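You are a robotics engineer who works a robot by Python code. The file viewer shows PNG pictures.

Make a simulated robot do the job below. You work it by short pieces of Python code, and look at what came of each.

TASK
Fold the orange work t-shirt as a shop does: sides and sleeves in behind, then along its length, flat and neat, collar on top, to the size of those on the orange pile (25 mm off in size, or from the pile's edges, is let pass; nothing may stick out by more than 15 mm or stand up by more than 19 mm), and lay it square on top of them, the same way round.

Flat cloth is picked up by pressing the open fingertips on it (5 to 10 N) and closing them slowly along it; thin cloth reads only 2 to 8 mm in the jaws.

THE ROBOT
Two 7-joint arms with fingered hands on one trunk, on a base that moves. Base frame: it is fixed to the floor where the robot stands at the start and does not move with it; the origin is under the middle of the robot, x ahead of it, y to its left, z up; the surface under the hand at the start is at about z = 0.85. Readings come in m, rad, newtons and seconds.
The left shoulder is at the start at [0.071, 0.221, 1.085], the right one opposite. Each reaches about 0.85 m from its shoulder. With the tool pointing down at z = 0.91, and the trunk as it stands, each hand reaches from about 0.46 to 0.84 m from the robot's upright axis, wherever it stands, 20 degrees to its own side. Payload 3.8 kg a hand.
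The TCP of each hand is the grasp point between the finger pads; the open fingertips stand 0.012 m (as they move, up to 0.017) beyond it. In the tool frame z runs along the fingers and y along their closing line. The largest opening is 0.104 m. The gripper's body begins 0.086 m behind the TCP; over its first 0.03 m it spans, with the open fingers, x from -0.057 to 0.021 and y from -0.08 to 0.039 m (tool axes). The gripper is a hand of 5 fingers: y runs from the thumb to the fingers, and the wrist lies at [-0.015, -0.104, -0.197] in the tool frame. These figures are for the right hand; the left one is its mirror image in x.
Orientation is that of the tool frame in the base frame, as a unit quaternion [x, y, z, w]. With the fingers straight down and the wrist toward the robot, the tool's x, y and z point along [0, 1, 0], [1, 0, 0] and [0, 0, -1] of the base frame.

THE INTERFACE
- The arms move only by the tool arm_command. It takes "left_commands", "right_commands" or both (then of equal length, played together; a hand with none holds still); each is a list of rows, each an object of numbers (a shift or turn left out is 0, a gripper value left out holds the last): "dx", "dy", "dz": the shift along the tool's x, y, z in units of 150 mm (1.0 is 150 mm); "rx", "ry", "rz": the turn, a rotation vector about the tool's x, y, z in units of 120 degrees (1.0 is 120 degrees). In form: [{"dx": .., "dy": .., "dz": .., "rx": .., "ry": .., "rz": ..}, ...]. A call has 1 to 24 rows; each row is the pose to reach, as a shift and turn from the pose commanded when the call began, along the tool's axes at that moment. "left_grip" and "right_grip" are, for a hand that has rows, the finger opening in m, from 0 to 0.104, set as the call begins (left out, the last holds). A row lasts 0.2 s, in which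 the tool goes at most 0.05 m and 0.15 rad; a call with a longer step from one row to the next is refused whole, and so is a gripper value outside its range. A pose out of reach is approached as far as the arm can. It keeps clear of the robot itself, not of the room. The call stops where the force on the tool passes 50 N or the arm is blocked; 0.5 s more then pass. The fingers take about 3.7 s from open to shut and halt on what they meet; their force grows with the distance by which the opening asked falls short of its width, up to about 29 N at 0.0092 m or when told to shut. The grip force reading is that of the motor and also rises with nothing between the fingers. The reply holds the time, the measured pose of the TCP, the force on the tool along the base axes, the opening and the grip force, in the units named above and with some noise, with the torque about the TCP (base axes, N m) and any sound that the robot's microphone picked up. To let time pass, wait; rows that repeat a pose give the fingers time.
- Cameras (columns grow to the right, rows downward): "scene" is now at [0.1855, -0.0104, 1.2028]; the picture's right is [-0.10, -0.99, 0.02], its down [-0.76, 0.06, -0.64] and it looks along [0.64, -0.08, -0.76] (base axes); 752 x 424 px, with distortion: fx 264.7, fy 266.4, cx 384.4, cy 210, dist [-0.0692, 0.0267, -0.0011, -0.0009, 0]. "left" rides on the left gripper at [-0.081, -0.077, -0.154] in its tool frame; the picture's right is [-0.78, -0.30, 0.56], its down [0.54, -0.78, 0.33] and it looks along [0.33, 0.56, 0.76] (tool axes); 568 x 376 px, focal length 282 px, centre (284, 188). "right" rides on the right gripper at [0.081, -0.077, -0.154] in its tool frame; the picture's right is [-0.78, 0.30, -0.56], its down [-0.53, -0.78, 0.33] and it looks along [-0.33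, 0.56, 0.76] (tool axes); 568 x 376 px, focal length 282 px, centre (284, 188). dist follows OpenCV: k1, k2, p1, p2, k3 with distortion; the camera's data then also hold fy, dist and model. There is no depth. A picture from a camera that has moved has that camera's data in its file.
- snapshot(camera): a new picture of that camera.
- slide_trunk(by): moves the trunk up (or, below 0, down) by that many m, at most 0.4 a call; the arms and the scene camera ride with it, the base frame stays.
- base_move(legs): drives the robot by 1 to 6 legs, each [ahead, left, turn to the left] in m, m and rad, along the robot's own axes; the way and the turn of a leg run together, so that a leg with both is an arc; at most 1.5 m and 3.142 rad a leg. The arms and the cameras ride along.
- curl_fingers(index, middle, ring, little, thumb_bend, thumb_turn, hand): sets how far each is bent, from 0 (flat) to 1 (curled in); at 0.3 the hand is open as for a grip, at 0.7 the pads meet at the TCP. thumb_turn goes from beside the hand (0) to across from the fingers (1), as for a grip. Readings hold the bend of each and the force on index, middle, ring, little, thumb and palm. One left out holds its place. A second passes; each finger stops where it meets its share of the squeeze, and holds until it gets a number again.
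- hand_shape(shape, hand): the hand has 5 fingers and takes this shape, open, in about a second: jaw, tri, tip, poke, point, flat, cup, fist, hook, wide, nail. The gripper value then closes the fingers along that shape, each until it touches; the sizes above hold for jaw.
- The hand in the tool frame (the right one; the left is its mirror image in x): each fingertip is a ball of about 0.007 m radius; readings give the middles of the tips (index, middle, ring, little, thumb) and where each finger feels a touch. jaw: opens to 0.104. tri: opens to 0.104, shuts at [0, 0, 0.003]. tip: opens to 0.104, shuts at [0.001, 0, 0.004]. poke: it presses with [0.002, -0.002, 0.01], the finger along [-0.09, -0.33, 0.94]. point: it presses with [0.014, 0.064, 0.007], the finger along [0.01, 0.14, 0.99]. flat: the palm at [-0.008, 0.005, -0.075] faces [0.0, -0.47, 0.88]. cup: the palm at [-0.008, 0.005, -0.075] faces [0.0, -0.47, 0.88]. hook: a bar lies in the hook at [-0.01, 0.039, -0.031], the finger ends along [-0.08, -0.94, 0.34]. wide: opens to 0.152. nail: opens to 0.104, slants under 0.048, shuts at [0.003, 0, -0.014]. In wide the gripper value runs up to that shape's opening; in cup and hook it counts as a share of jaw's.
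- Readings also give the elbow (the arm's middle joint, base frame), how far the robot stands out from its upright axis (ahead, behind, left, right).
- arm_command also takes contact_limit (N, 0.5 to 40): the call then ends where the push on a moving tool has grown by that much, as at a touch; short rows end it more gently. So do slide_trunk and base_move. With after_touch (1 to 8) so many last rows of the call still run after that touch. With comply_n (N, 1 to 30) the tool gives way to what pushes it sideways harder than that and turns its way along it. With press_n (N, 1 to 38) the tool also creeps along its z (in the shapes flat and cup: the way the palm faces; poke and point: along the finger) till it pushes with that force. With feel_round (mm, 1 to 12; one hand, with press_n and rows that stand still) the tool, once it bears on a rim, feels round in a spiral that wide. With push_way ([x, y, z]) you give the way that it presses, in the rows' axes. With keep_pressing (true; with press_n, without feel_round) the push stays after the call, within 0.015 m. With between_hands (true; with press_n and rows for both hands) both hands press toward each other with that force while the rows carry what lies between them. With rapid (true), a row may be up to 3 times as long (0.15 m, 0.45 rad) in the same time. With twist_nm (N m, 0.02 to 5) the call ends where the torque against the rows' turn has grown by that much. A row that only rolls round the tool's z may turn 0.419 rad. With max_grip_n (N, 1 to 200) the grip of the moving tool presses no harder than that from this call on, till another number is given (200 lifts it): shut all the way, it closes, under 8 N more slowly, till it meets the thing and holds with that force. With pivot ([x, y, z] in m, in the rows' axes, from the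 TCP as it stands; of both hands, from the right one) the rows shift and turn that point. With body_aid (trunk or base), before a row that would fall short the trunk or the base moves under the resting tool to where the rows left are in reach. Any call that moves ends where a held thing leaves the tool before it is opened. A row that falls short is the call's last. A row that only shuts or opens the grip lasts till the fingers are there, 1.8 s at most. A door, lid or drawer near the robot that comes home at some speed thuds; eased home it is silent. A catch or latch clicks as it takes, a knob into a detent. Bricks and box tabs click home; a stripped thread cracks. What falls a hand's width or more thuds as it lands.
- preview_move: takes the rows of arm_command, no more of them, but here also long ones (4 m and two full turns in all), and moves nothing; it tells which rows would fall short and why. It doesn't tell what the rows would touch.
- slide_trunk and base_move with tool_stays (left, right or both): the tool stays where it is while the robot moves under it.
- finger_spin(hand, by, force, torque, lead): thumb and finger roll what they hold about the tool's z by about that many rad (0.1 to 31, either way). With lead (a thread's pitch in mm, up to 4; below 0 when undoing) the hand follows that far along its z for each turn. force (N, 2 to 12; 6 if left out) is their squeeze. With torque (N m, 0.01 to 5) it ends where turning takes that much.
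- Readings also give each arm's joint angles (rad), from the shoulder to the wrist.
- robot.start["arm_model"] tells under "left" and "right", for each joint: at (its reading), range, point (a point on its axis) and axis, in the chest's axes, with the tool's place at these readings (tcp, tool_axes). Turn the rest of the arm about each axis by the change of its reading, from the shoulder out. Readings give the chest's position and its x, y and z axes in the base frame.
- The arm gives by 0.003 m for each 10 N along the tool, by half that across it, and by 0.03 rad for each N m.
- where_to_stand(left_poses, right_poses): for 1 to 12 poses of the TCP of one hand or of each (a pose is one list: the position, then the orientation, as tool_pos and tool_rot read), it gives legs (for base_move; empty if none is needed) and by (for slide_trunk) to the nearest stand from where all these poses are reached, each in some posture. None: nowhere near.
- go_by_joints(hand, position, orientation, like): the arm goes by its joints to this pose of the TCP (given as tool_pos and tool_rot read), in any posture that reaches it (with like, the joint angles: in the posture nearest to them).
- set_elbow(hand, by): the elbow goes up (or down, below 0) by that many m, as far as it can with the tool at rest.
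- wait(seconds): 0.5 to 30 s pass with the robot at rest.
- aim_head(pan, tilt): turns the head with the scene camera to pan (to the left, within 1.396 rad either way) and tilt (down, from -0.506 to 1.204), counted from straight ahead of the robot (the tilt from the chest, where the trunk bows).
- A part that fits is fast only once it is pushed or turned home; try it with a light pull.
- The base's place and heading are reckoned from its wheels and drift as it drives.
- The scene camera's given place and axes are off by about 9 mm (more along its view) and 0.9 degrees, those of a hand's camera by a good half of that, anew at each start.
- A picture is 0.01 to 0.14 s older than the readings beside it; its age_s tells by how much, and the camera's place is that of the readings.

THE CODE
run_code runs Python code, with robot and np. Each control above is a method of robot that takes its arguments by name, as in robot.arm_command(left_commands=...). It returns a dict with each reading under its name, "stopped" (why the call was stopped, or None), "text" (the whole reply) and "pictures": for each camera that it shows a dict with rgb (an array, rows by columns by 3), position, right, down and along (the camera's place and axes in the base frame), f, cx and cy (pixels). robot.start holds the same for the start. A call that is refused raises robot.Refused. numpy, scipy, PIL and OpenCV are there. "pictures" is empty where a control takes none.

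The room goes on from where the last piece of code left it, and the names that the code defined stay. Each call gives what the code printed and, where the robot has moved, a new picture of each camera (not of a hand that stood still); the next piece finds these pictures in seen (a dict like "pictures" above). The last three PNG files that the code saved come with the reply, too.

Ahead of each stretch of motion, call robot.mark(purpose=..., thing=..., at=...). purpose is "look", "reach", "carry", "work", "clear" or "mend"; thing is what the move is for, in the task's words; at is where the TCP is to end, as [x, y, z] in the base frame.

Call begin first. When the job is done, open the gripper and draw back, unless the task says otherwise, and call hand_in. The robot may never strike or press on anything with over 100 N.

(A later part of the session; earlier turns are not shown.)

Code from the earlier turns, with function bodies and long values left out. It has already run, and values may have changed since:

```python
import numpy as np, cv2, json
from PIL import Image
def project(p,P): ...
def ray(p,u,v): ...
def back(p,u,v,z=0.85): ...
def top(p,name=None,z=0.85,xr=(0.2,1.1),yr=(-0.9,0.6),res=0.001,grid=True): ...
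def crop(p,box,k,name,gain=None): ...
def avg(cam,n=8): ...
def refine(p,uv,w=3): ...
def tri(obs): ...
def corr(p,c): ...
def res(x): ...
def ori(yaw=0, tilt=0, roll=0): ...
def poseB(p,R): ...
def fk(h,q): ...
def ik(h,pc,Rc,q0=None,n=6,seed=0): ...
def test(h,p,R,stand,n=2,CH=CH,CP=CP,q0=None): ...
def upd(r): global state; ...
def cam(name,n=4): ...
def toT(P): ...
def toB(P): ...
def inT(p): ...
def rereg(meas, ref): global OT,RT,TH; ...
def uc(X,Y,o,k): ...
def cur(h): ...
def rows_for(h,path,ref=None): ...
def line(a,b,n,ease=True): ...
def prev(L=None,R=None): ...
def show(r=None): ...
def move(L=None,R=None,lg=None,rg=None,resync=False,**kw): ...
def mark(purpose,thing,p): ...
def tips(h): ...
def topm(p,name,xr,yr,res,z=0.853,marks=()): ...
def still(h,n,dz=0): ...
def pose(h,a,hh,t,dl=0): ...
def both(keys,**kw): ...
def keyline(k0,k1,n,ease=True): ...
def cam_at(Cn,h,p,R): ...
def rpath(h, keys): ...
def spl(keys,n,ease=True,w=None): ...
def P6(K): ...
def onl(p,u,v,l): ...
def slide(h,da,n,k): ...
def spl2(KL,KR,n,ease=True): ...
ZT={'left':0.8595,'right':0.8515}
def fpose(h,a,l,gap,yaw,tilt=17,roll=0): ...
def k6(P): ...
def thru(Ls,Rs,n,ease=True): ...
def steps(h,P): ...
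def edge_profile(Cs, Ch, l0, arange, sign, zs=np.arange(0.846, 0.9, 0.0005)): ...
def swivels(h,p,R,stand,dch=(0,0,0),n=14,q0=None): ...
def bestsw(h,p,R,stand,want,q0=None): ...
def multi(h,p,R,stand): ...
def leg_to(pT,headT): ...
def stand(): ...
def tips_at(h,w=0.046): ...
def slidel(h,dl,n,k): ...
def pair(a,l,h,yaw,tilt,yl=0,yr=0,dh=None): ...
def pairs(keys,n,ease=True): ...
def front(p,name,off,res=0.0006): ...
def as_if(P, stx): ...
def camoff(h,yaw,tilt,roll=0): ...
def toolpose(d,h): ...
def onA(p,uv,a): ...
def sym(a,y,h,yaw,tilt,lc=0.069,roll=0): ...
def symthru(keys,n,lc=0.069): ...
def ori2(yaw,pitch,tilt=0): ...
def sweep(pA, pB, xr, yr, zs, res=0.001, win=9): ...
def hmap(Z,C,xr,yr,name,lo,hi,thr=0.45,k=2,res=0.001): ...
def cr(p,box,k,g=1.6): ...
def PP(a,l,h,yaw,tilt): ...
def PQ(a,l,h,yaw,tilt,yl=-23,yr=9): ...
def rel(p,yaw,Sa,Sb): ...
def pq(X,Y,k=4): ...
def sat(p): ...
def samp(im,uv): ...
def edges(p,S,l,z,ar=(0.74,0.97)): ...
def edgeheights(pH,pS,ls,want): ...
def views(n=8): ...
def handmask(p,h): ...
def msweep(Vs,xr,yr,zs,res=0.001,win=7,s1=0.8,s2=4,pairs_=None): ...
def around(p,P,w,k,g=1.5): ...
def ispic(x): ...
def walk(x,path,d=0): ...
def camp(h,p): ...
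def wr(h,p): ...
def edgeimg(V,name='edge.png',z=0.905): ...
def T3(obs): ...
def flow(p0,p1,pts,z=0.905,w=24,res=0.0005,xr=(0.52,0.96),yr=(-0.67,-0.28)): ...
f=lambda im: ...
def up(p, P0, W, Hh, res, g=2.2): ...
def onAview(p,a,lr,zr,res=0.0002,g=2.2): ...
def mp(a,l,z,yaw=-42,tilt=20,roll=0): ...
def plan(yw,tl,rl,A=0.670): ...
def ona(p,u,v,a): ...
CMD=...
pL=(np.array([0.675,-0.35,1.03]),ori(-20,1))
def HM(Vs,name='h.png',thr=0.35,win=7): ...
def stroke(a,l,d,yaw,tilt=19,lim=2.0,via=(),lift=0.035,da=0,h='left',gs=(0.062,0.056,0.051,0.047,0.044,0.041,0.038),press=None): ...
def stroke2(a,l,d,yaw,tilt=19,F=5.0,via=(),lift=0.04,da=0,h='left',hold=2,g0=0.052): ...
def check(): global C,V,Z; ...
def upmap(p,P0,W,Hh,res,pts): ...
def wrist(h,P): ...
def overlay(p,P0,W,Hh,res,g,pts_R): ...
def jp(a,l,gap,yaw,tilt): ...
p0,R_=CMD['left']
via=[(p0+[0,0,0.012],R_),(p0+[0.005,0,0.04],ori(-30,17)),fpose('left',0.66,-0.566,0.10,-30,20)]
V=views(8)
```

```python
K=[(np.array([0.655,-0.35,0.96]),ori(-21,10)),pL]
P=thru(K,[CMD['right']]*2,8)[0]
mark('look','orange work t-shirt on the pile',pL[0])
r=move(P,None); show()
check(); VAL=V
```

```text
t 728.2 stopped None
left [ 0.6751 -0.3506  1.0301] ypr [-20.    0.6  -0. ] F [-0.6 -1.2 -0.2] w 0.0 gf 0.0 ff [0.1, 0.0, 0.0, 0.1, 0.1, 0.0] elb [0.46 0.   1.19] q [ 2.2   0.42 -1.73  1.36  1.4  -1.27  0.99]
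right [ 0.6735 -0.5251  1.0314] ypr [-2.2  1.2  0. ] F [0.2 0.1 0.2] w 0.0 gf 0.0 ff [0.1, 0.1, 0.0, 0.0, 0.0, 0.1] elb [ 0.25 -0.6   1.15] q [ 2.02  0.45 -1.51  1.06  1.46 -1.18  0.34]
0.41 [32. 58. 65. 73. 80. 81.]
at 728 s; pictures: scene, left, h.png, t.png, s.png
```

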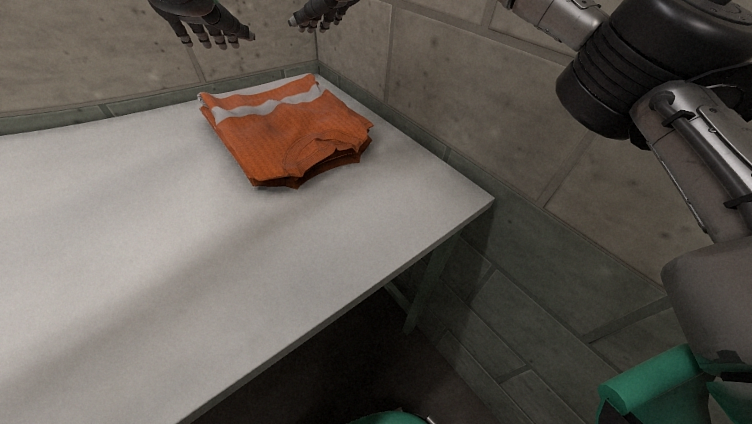

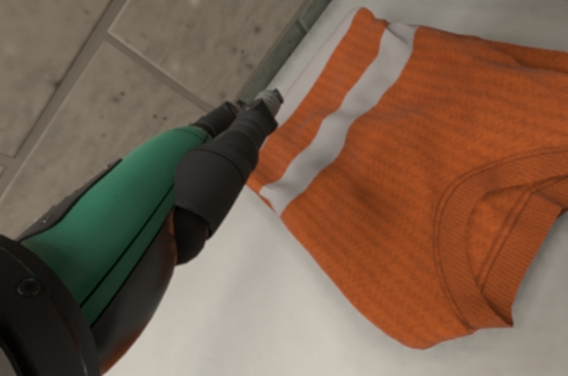

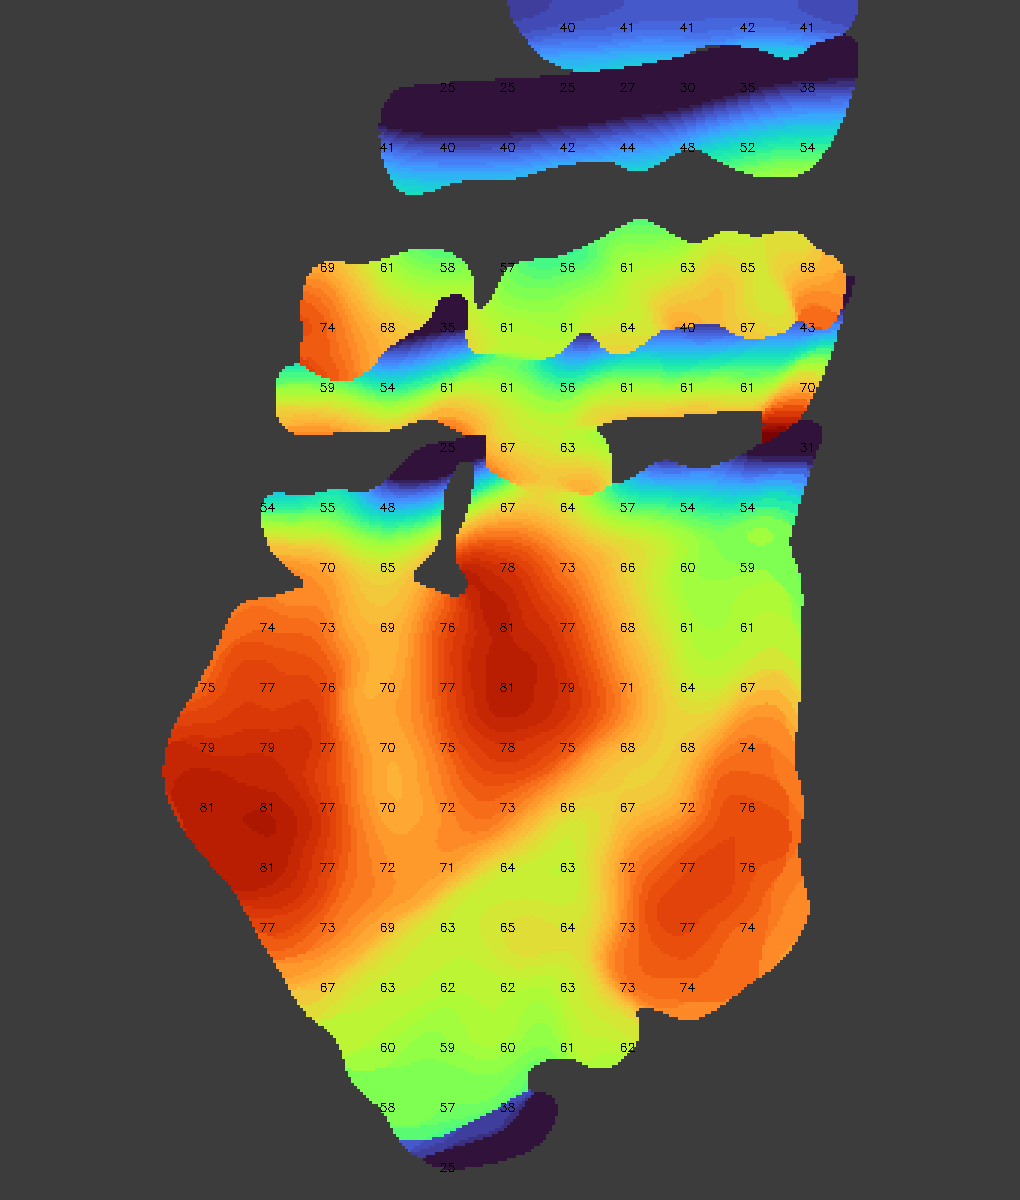

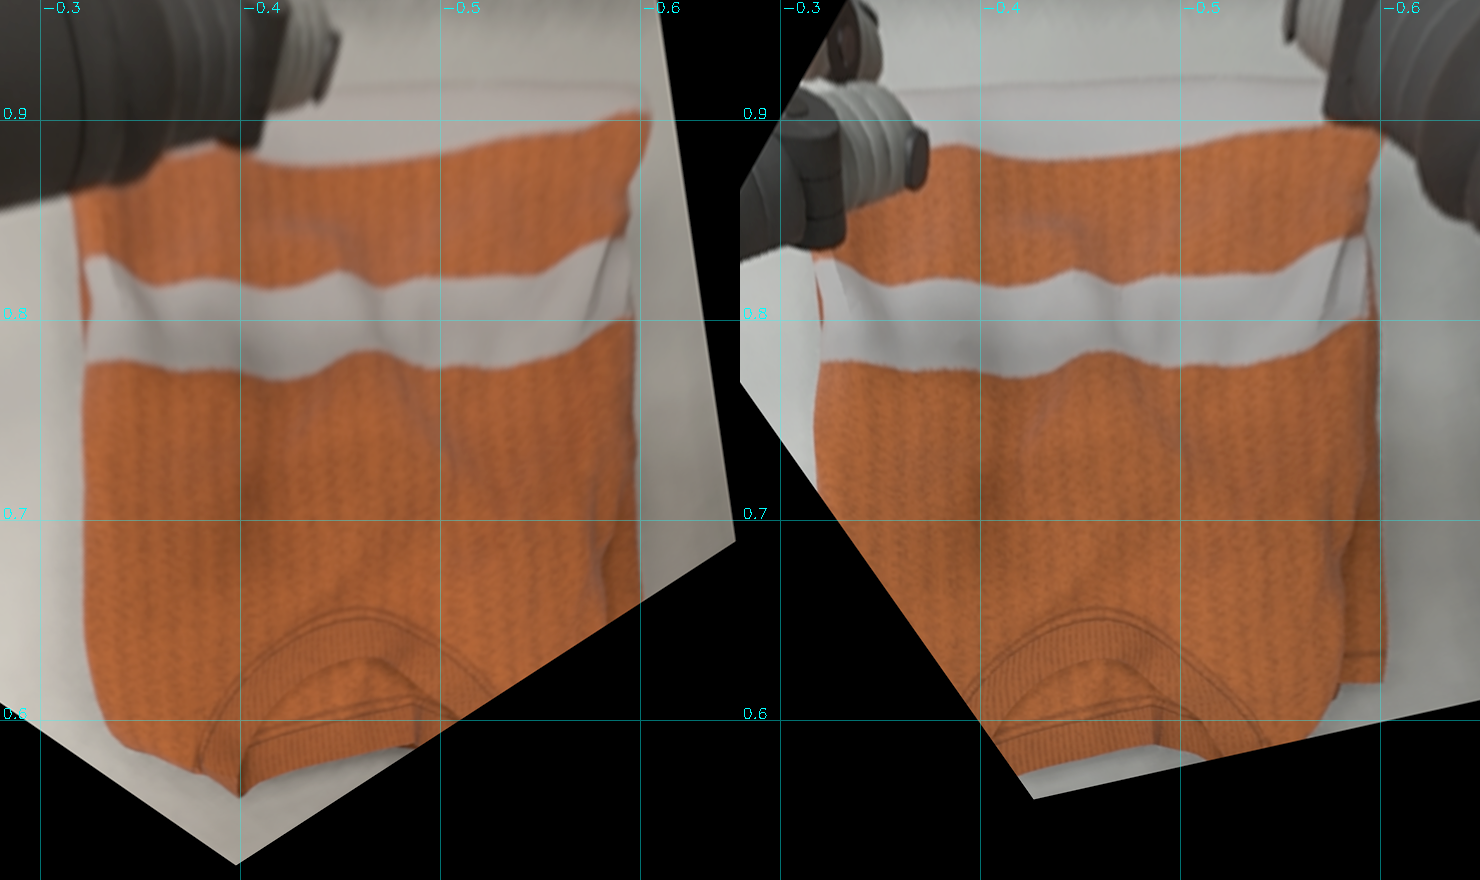

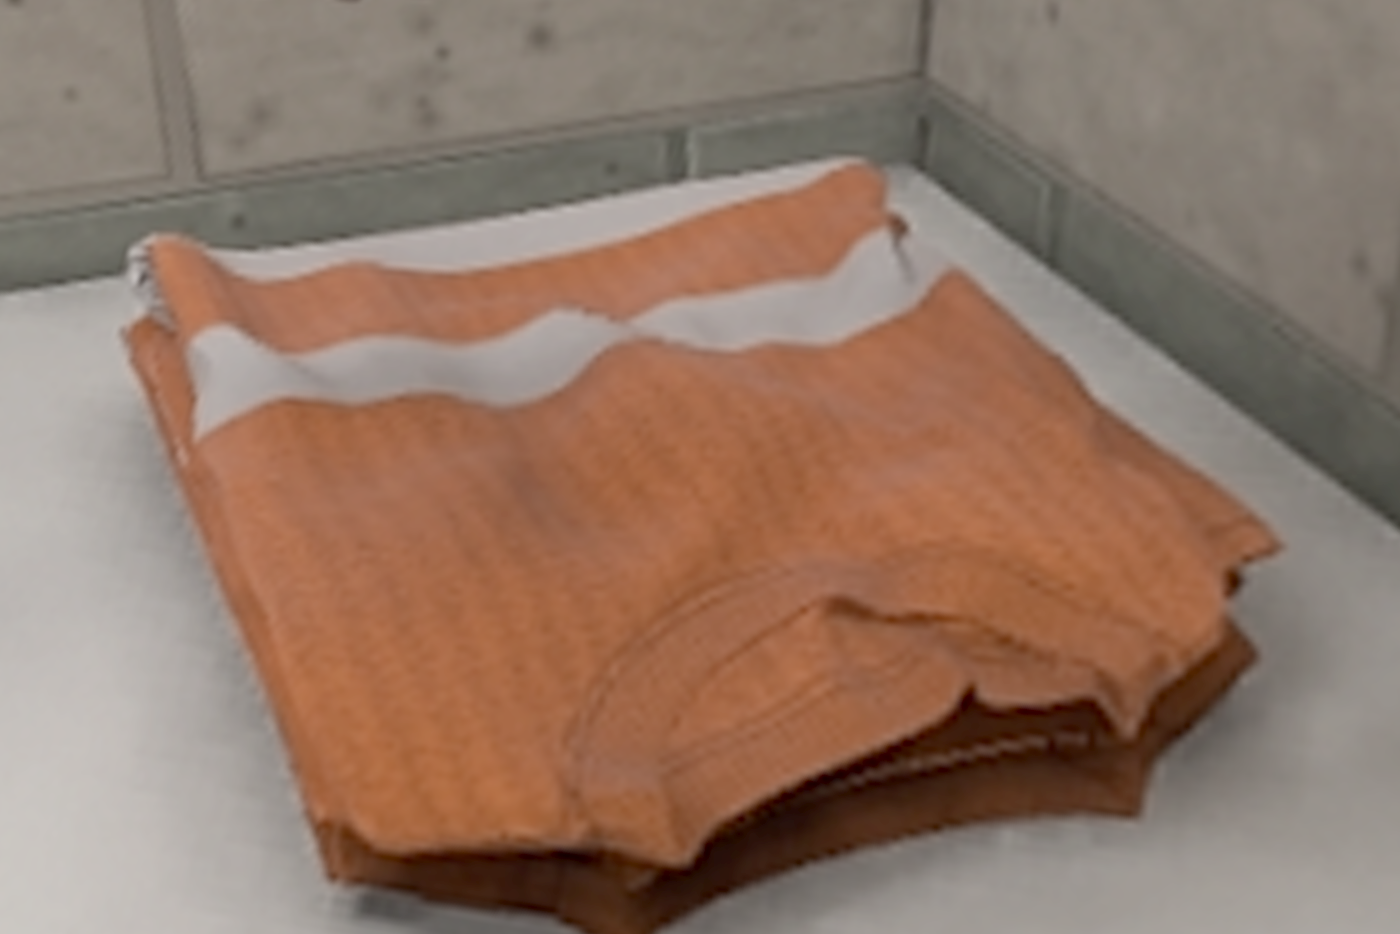

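```python
L_=[(k,v) for k,v in globals().items() if isinstance(v,dict) and set(v.keys())>={'S','L','R'} and isinstance(v['S'],dict)]
ims=[]
for k in ('VY','VZ','VAA','VAE','VAK','VAL'):
    im=up(globals()[k]['S'],(0.71,-0.46,0.905),0.40,0.26,0.0005,1.5).copy(); cv2.putText(im,k,(5,20),0,0.7,(255,255,0),2); ims.append(im)
Image.fromarray(np.vstack([np.hstack(ims[0:2]),np.hstack(ims[2:4]),np.hstack(ims[4:6])])).save('c.png')
ims=[]
for k in ('VY','VZ','VAA','VAE','VAK','VAL'):
    im=(255*(top(globals()[k]['R'],None,0.905,(0.55,0.95),(-0.65,-0.28),0.0007)/255.)**(1/1.3)).astype('u1'); cv2.putText(im,k,(5,40),0,0.7,(255,255,0),2); ims.append(im)
Image.fromarray(np.vstack([np.hstack(ims[0:3]),np.hstack(ims[3:6])])).save('d.png')
```

```text
at 728 s; pictures: c.png, d.png
```

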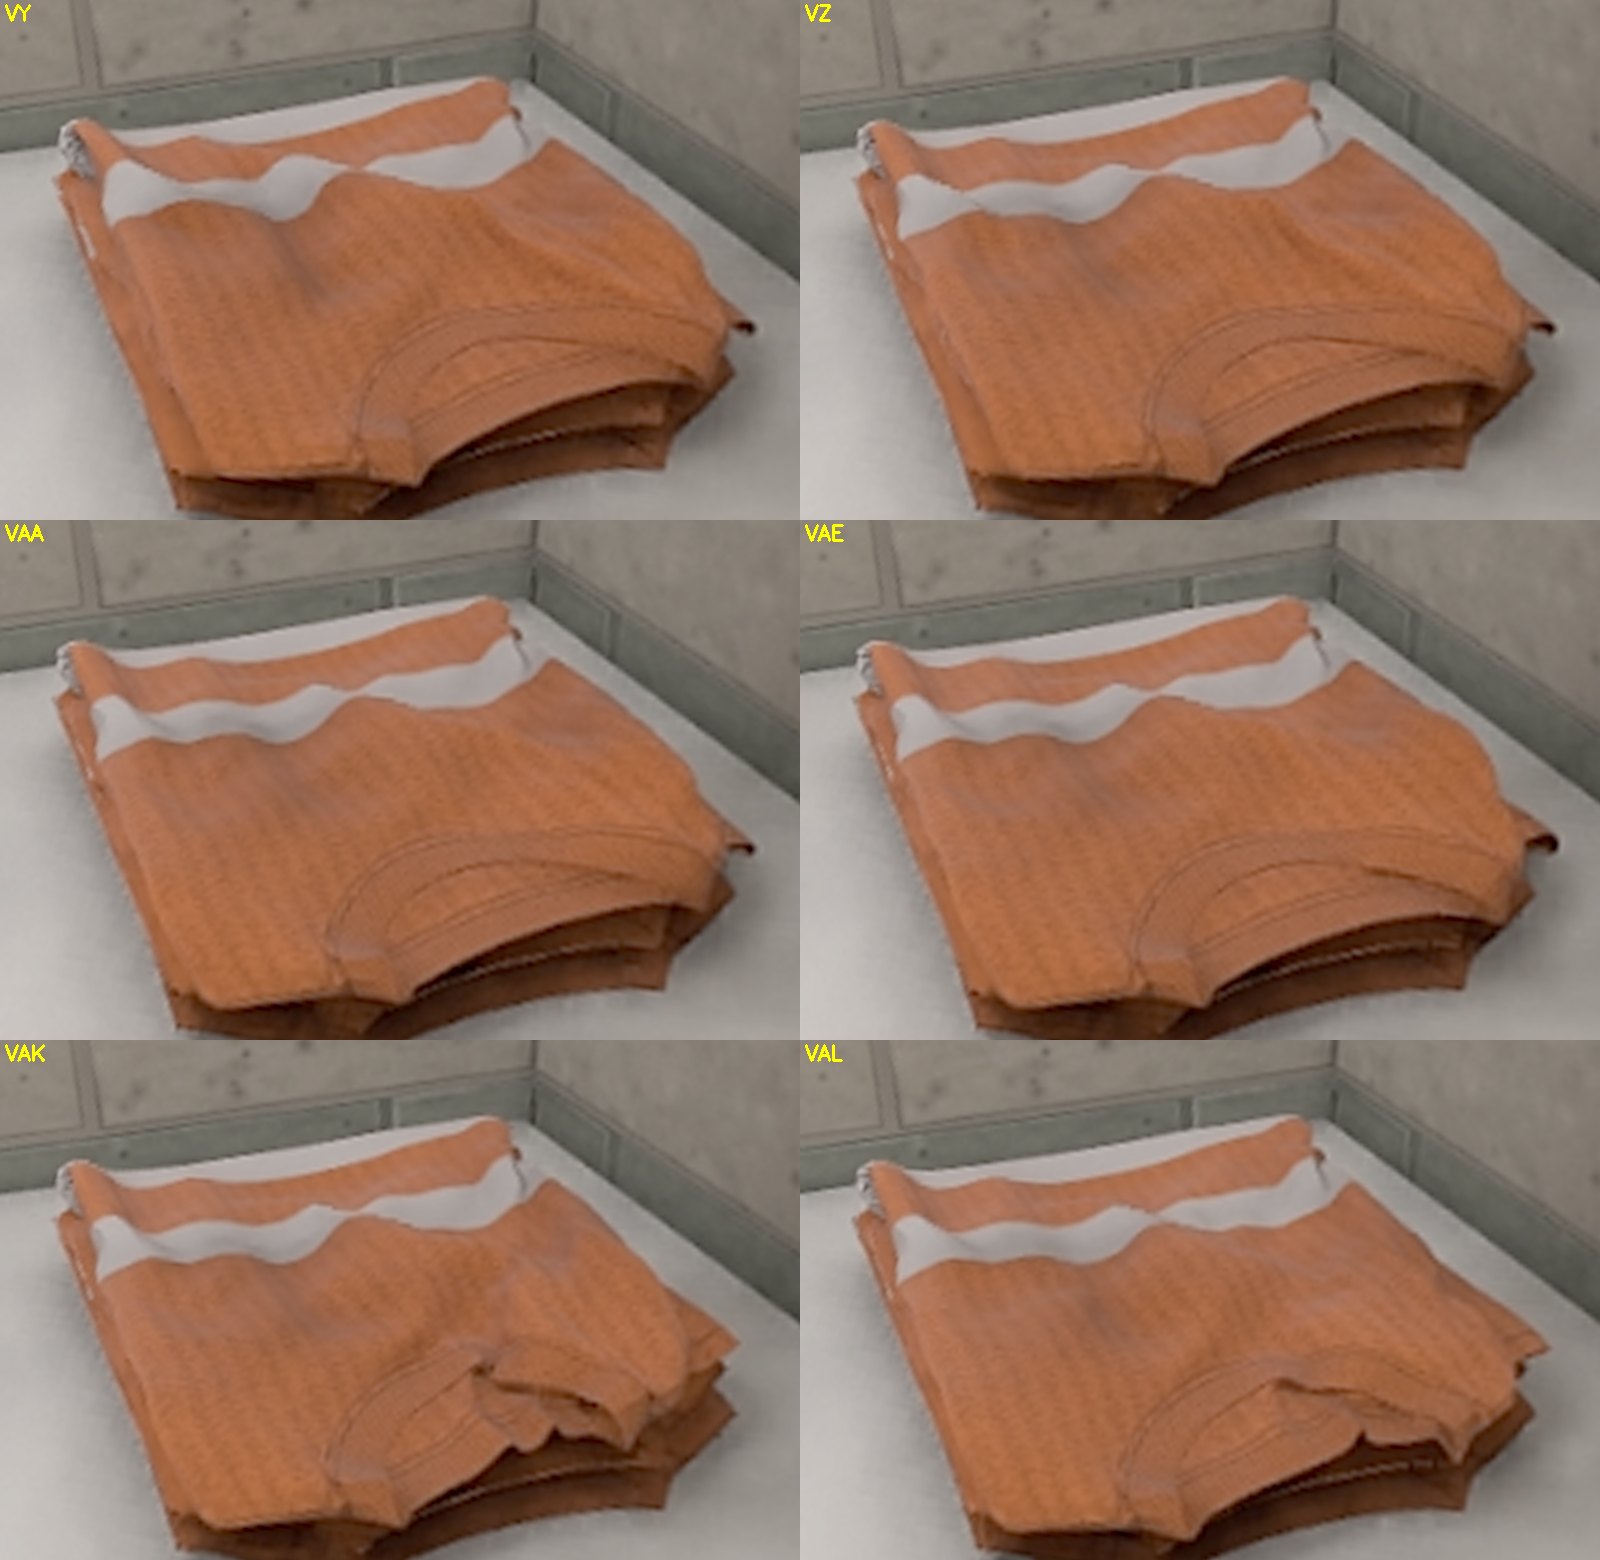

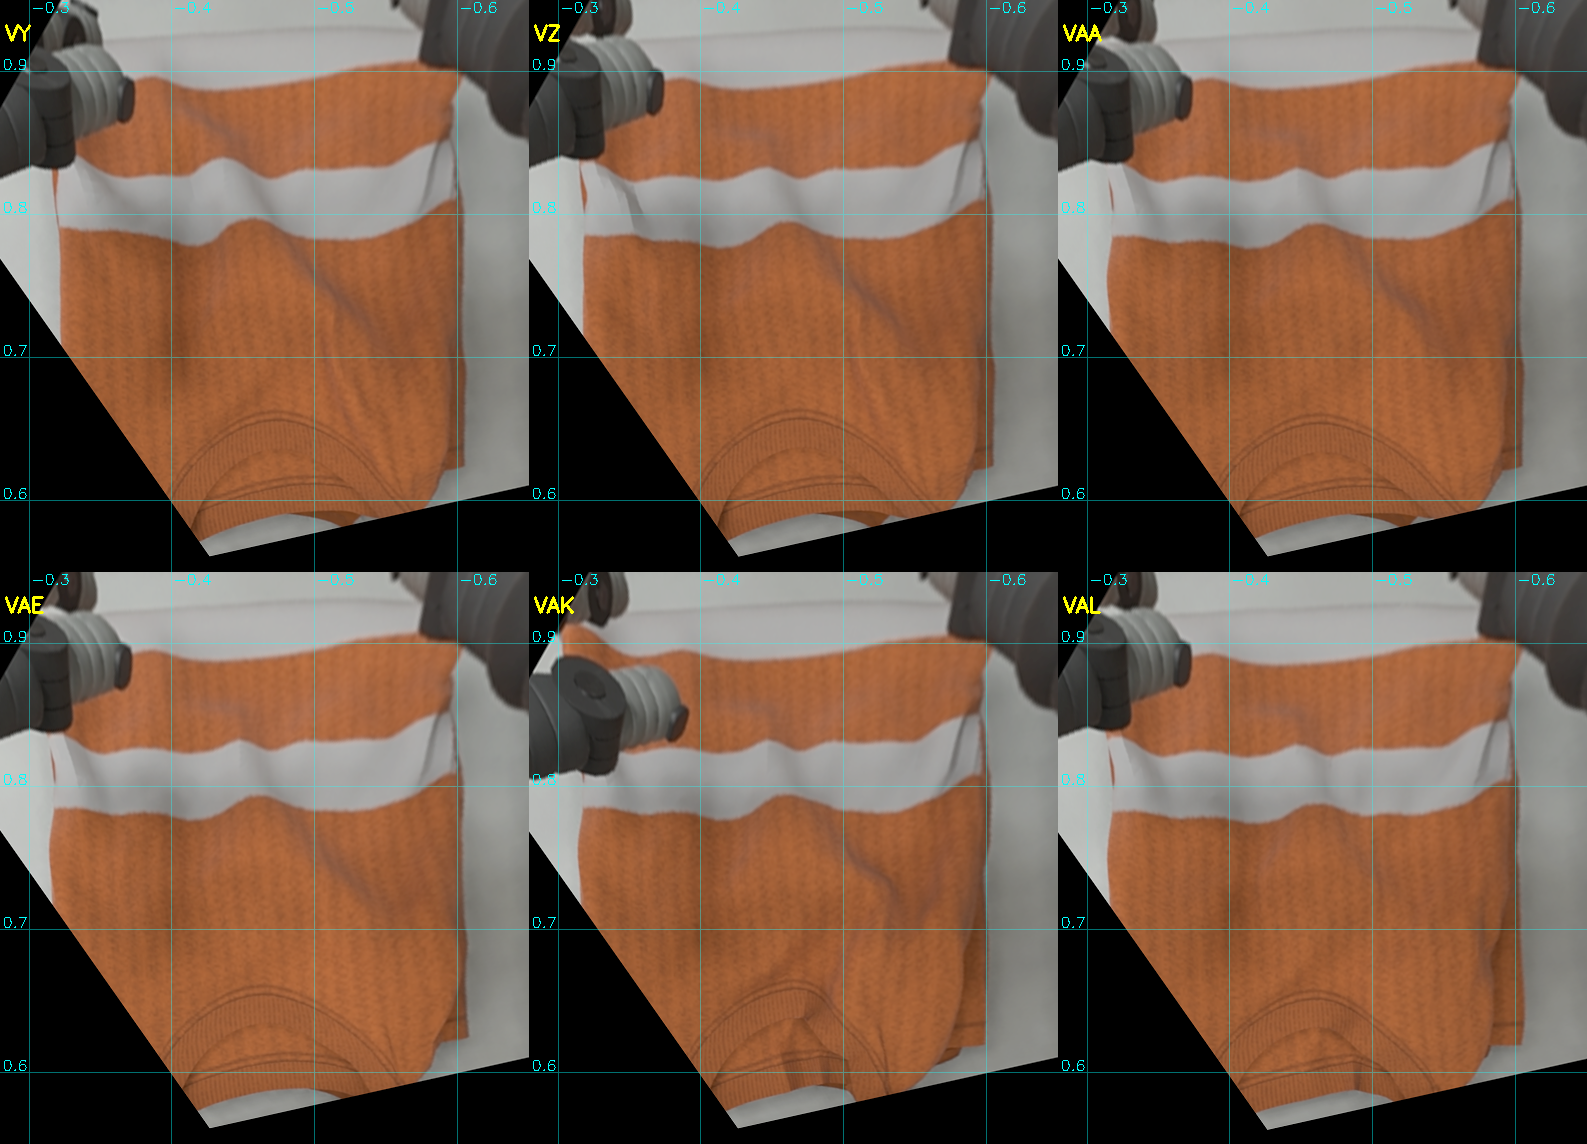

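```python
V=views(16)
ims=[onAview(V['S'],0.91,(-0.38,-0.27),(0.84,0.95),0.0002,1.5),onAview(V['S'],0.60,(-0.40,-0.29),(0.84,0.95),0.0002,1.5),onAview(V['S'],0.615,(-0.64,-0.53),(0.84,0.95),0.0002,1.5)]
h_=min(i.shape[0] for i in ims)
Image.fromarray(np.hstack([i[:h_] for i in ims])).save('c.png')
Image.fromarray(up(V['S'],(0.78,-0.32,0.89),0.14,0.22,0.0002,1.5)).save('d.png')
```

```text
at 728 s; pictures: c.png, d.png
```

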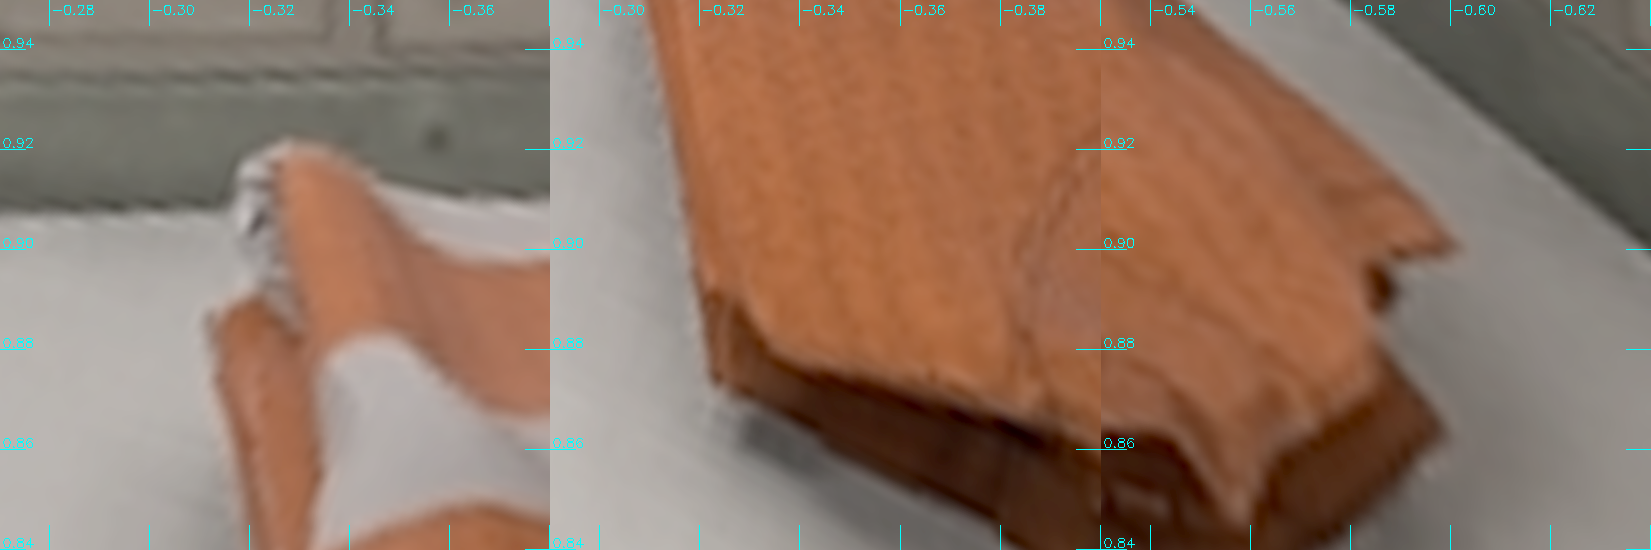

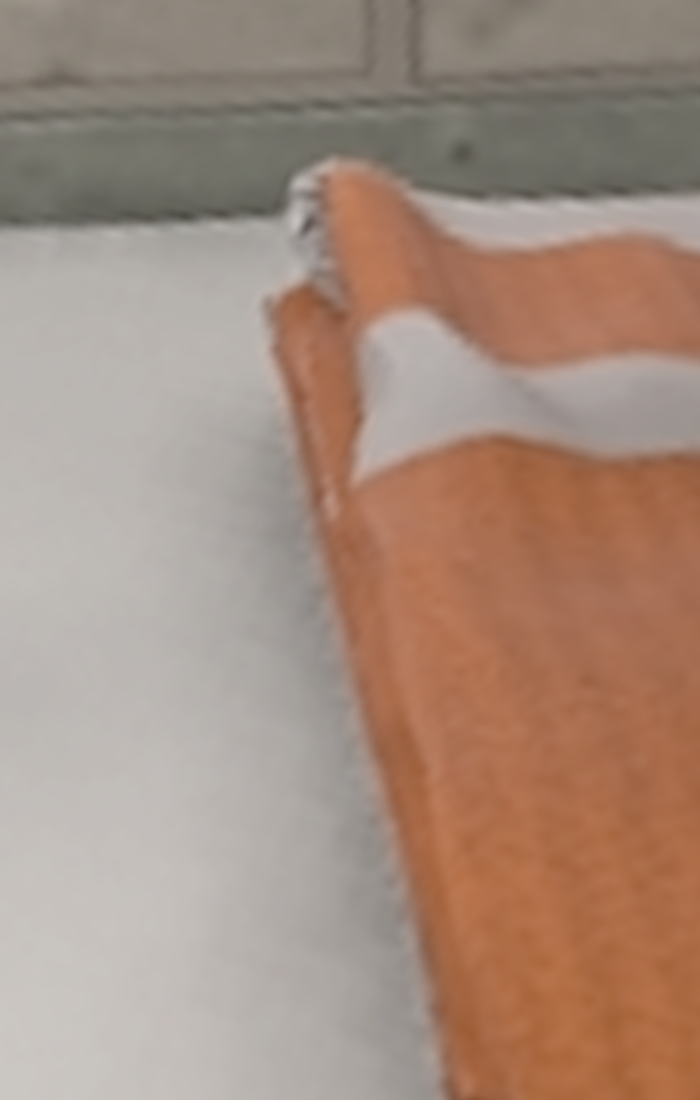

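```python
def rect_wall(p,a,lr,zr,res):
    ls=np.arange(lr[1],lr[0],-res); zs=np.arange(zr[1],zr[0],-res); Z_,L_=np.meshgrid(zs,ls,indexing='ij')
    uv,zz=project(p,np.stack([np.full_like(Z_,a),L_,Z_],-1)); uv[zz<0.02]=-9
    return cv2.remap(p['rgb'],uv[...,0].astype('f4'),uv[...,1].astype('f4'),cv2.INTER_CUBIC)
ims=[rect_wall(V[k],1.035,(-0.76,-0.15),(0.84,1.30),0.001) for k in 'LRS']
Image.fromarray(np.hstack([(255*(i/255.)**(1/1.5)).astype('u1') for i in ims])).save('c.png')
xr=(0.55,0.95); yr=(-0.63,-0.29)
Z2,C2,_=msweep([(V['R'],'R'),(V['S'],'S')],xr,yr,np.arange(0.875,0.945,0.001),win=6,s1=1.5,s2=6)
hmap(Z2,C2,xr,yr,'h.png',0.885,0.935,thr=0.35,k=3);
```

```text
at 728 s; pictures: c.png, h.png
```

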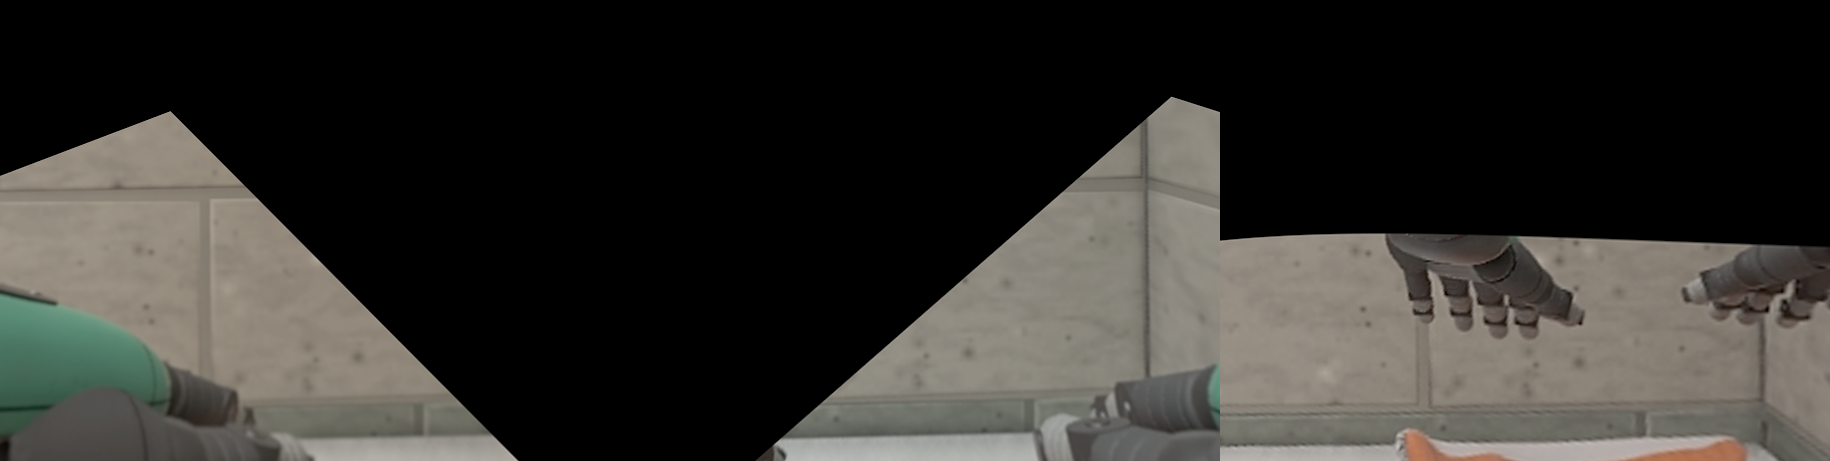

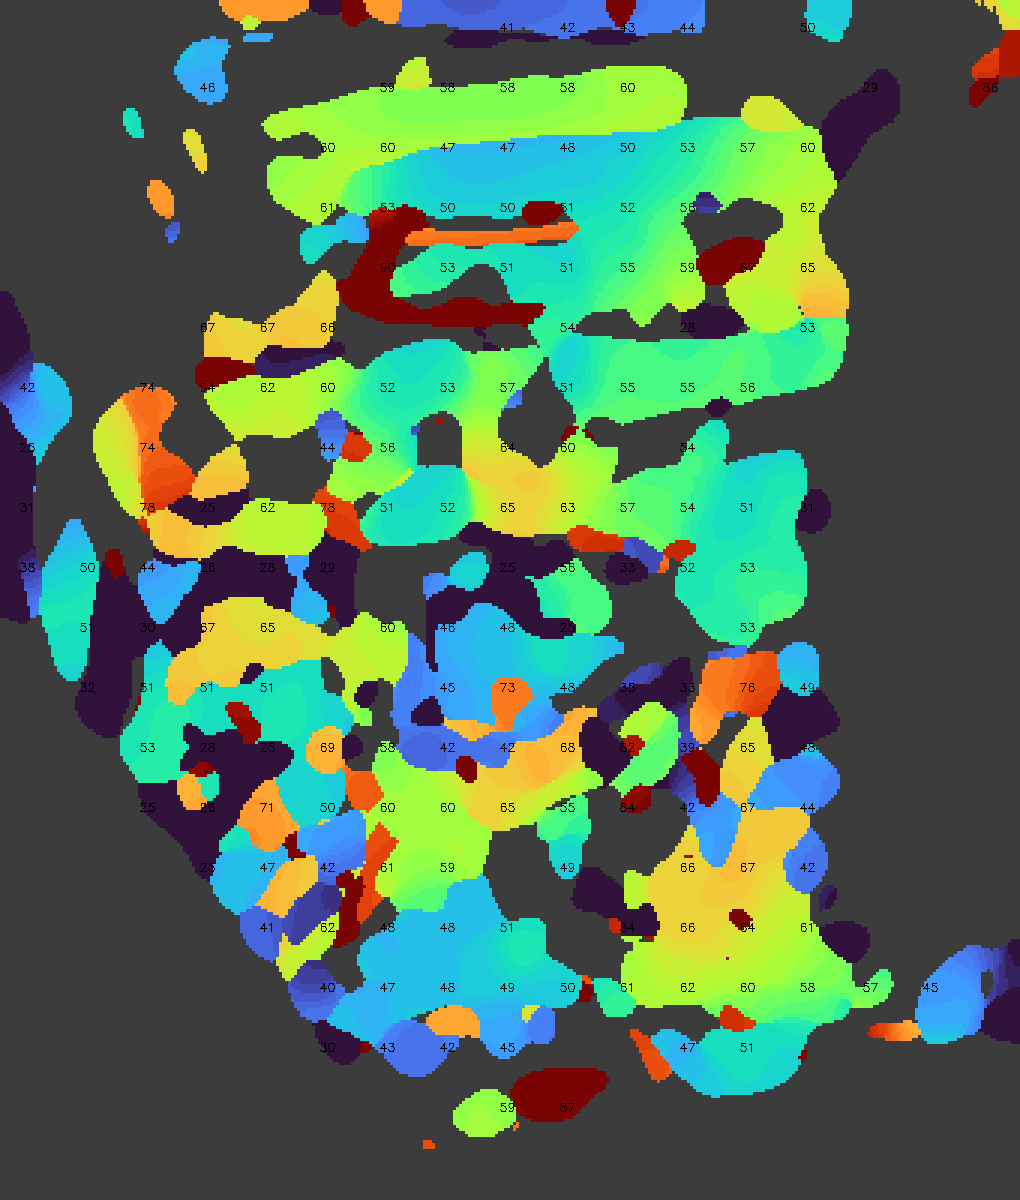

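```python
ims=[]
for k in ('VAB','V1','VAI','VW'):
    im=onAview(globals()[k]['L'],0.615,(-0.63,-0.29),(0.84,0.94),0.00025,2.0); cv2.putText(im,k,(60,50),0,0.7,(255,255,0),2); ims.append(im)
Image.fromarray(np.vstack(ims)).save('c.png')
ims=[]
for k in ('VY','VZ','VAL'):
    im=(255*(top(globals()[k]['S'],None,0.895,(0.55,0.95),(-0.40,-0.27),0.0004)/255.)**(1/1.5)).astype('u1'); cv2.putText(im,k,(5,40),0,0.7,(255,255,0),2); ims.append(im)
for k in ('VY','VAL'):
    im=(255*(top(globals()[k]['L'],None,0.905,(0.55,0.95),(-0.40,-0.27),0.0004)/255.)**(1/1.5)).astype('u1'); cv2.putText(im,k+' L',(5,40),0,0.7,(255,255,0),2); ims.append(im)
Image.fromarray(np.hstack(ims)).save('d.png')
```

```text
at 728 s; pictures: c.png, d.png
```

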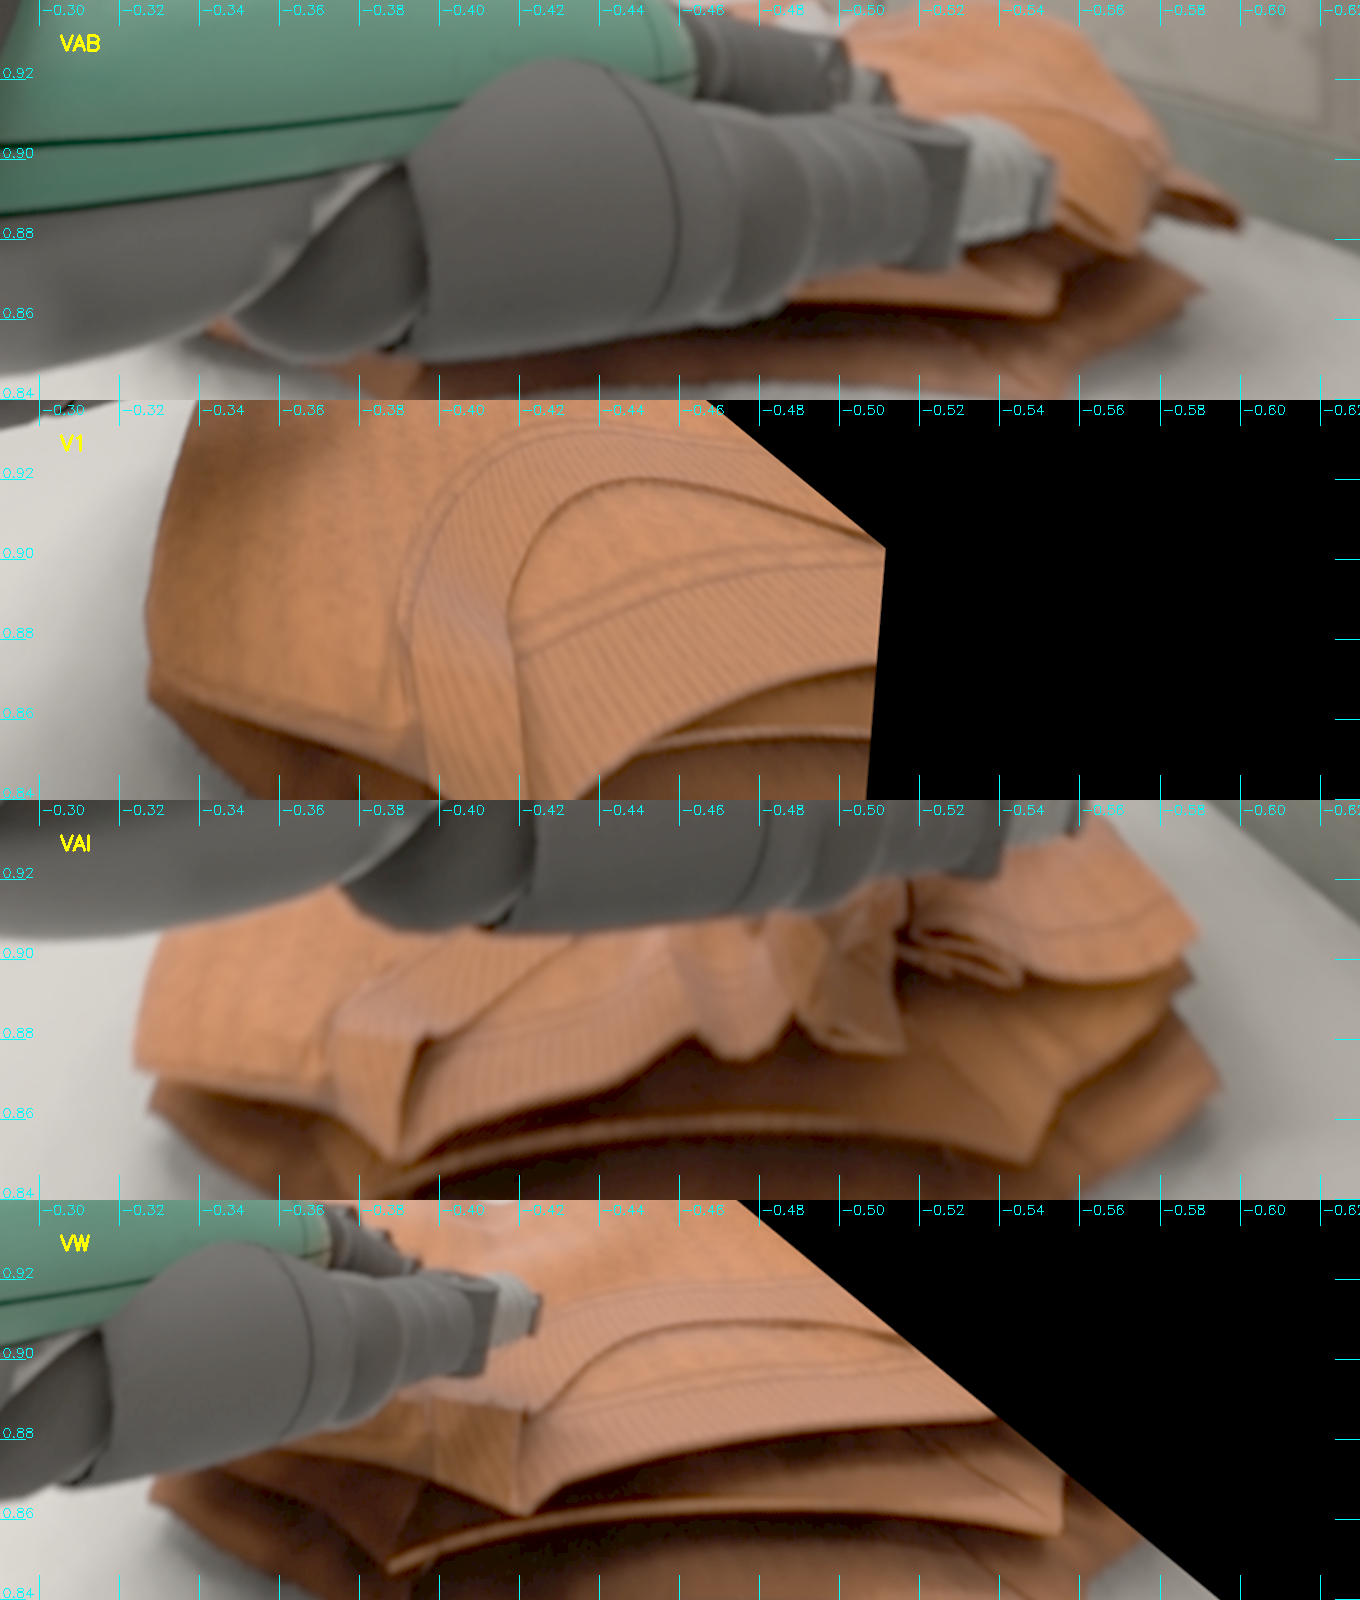

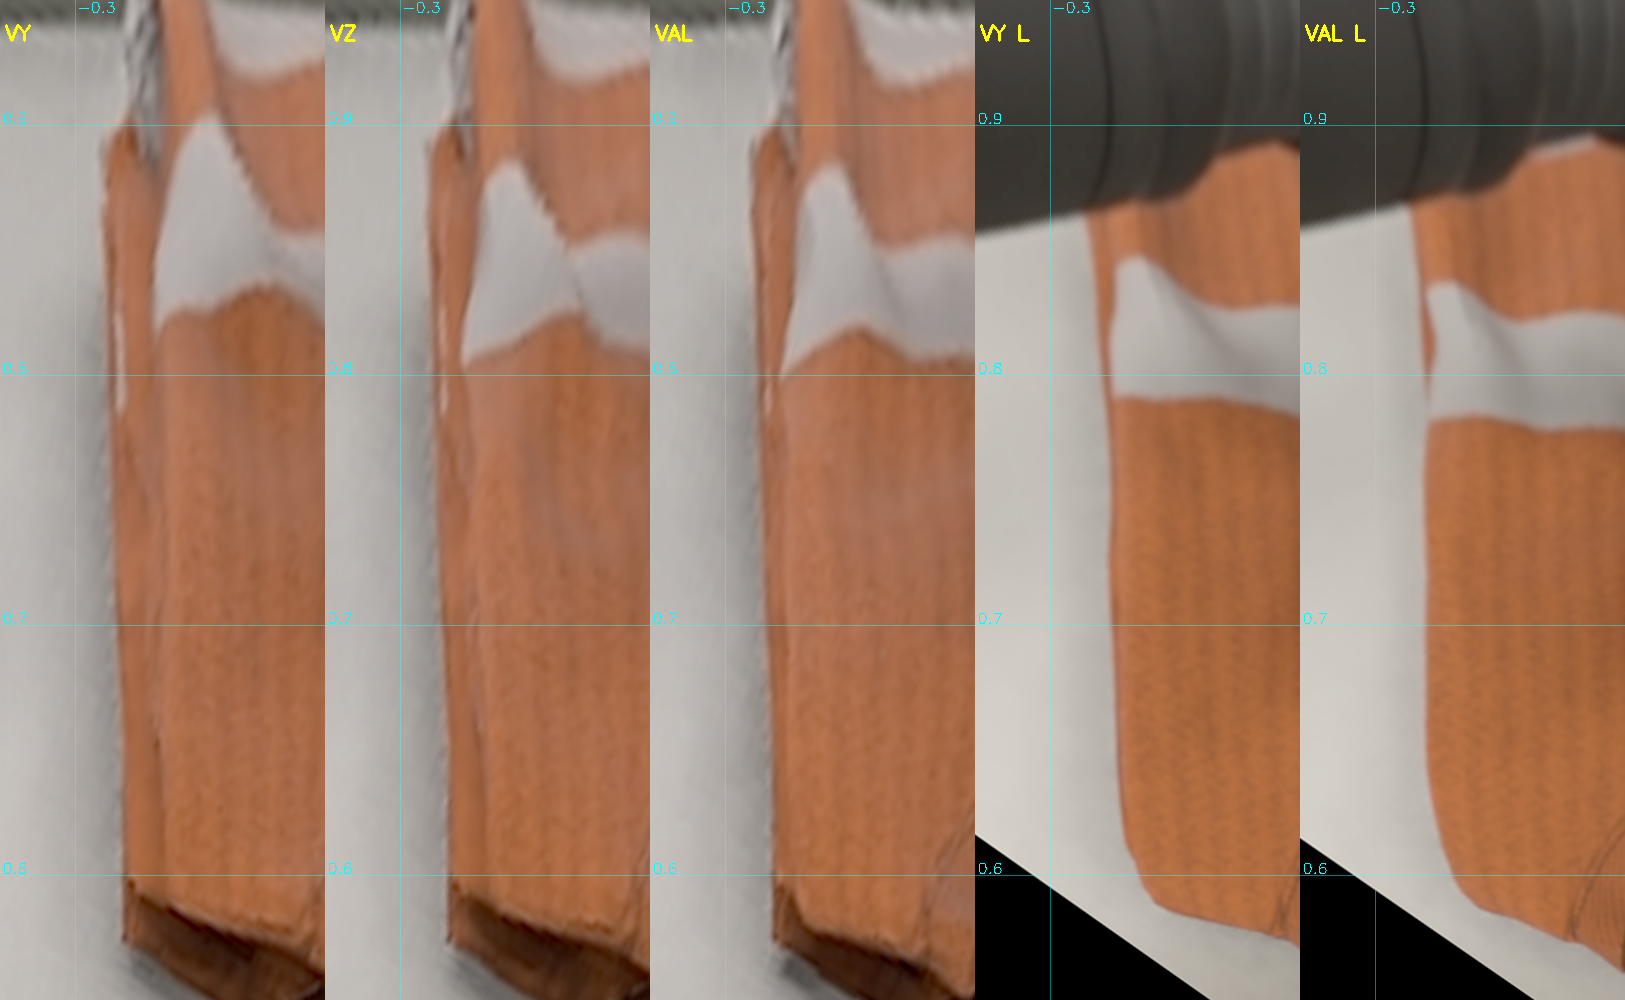

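```python
a0,l0=0.592,-0.540
K=[(np.array([0.585,-0.37,0.975]),ori(-24,7)),fpose('left',0.60,-0.50,0.105,-30,13),fpose('left',a0,l0+0.003,0.078,-30,16),fpose('left',a0,l0,0.056,-30,16),fpose('left',a0,l0,0.046,-30,16)]
P=thru(K,[CMD['right']]*5,16)[0]
print(prev(P,None)[:30], min(p[0][2] for p in P)-K[-1][0][2])
mark('reach','orange work t-shirt: right shoulder',fpose('left',a0,l0,0.037,-30,16)[0])
r=move(P,None); print(r['stopped'])
r=move([fpose('left',a0,l0,g,-30,16) for g in (0.042,0.039,0.0365)],contact_limit=1.8,resync=True); show()
print((tips('left')[:,2]-ZT['left']-0.007).round(3),tips('left').round(3))
p0,R_=CMD['left']
mark('work','orange work t-shirt: draw right shoulder out',p0+[0.004,-0.02,0])
r=move([(p0+np.array([0.003,-0.015,0])*(i+1)/4,R_) for i in range(4)],None); show()
V=views(8)
Image.fromarray((255*(top(V['R'],None,0.905,(0.56,0.84),(-0.64,-0.30),0.0003)/255.)**(1/1.3)).astype('u1')).save('t.png')
```

```text
every row is in reach
left fin 0.0
None
t 733.1 stopped None
left [ 0.5033 -0.5017  0.8551] ypr [-30.   15.9  -0. ] F [-0.2 -0.9  0.3] w 0.0 gf 0.0 ff [0.0, 0.0, 0.1, 0.0, 0.0, 0.1] elb [ 0.45 -0.11  1.13] q [ 2.01  0.03 -1.94  1.66  0.77 -1.2   1.77]
right [ 0.6739 -0.5254  1.0305] ypr [-2.2  1.2  0. ] F [0.3 0.  0.6] w 0.0 gf 0.1 ff [0.0, 0.1, 0.0, 0.0, 0.0, 0.0] elb [ 0.25 -0.6   1.14] q [ 2.02  0.45 -1.5   1.07  1.46 -1.18  0.34]
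[0.038 0.038 0.038 0.04  0.049] [[ 0.572 -0.554  0.904]
 [ 0.593 -0.54   0.904]
 [ 0.595 -0.516  0.905]
 [ 0.583 -0.484  0.907]
 [ 0.519 -0.557  0.915]]
t 734.3 stopped None
left [ 0.5063 -0.5168  0.8545] ypr [-30.   15.9  -0. ] F [-0.3 -0.6  0.1] w 0.0 gf 0.1 ff [0.1, 0.1, 0.0, 0.0, 0.0, 0.0] elb [ 0.45 -0.12  1.12] q [ 1.99 -0.01 -1.93  1.59  0.78 -1.19  1.74]
right [ 0.6738 -0.5255  1.0304] ypr [-2.2  1.2  0. ] F [0.3 0.  0.6] w 0.0 gf 0.0 ff [0.1, 0.0, 0.0, 0.0, 0.0, 0.0] elb [ 0.25 -0.6   1.14] q [ 2.02  0.45 -1.5   1.07  1.46 -1.18  0.34]
at 734 s; pictures: scene, left, t.png
```

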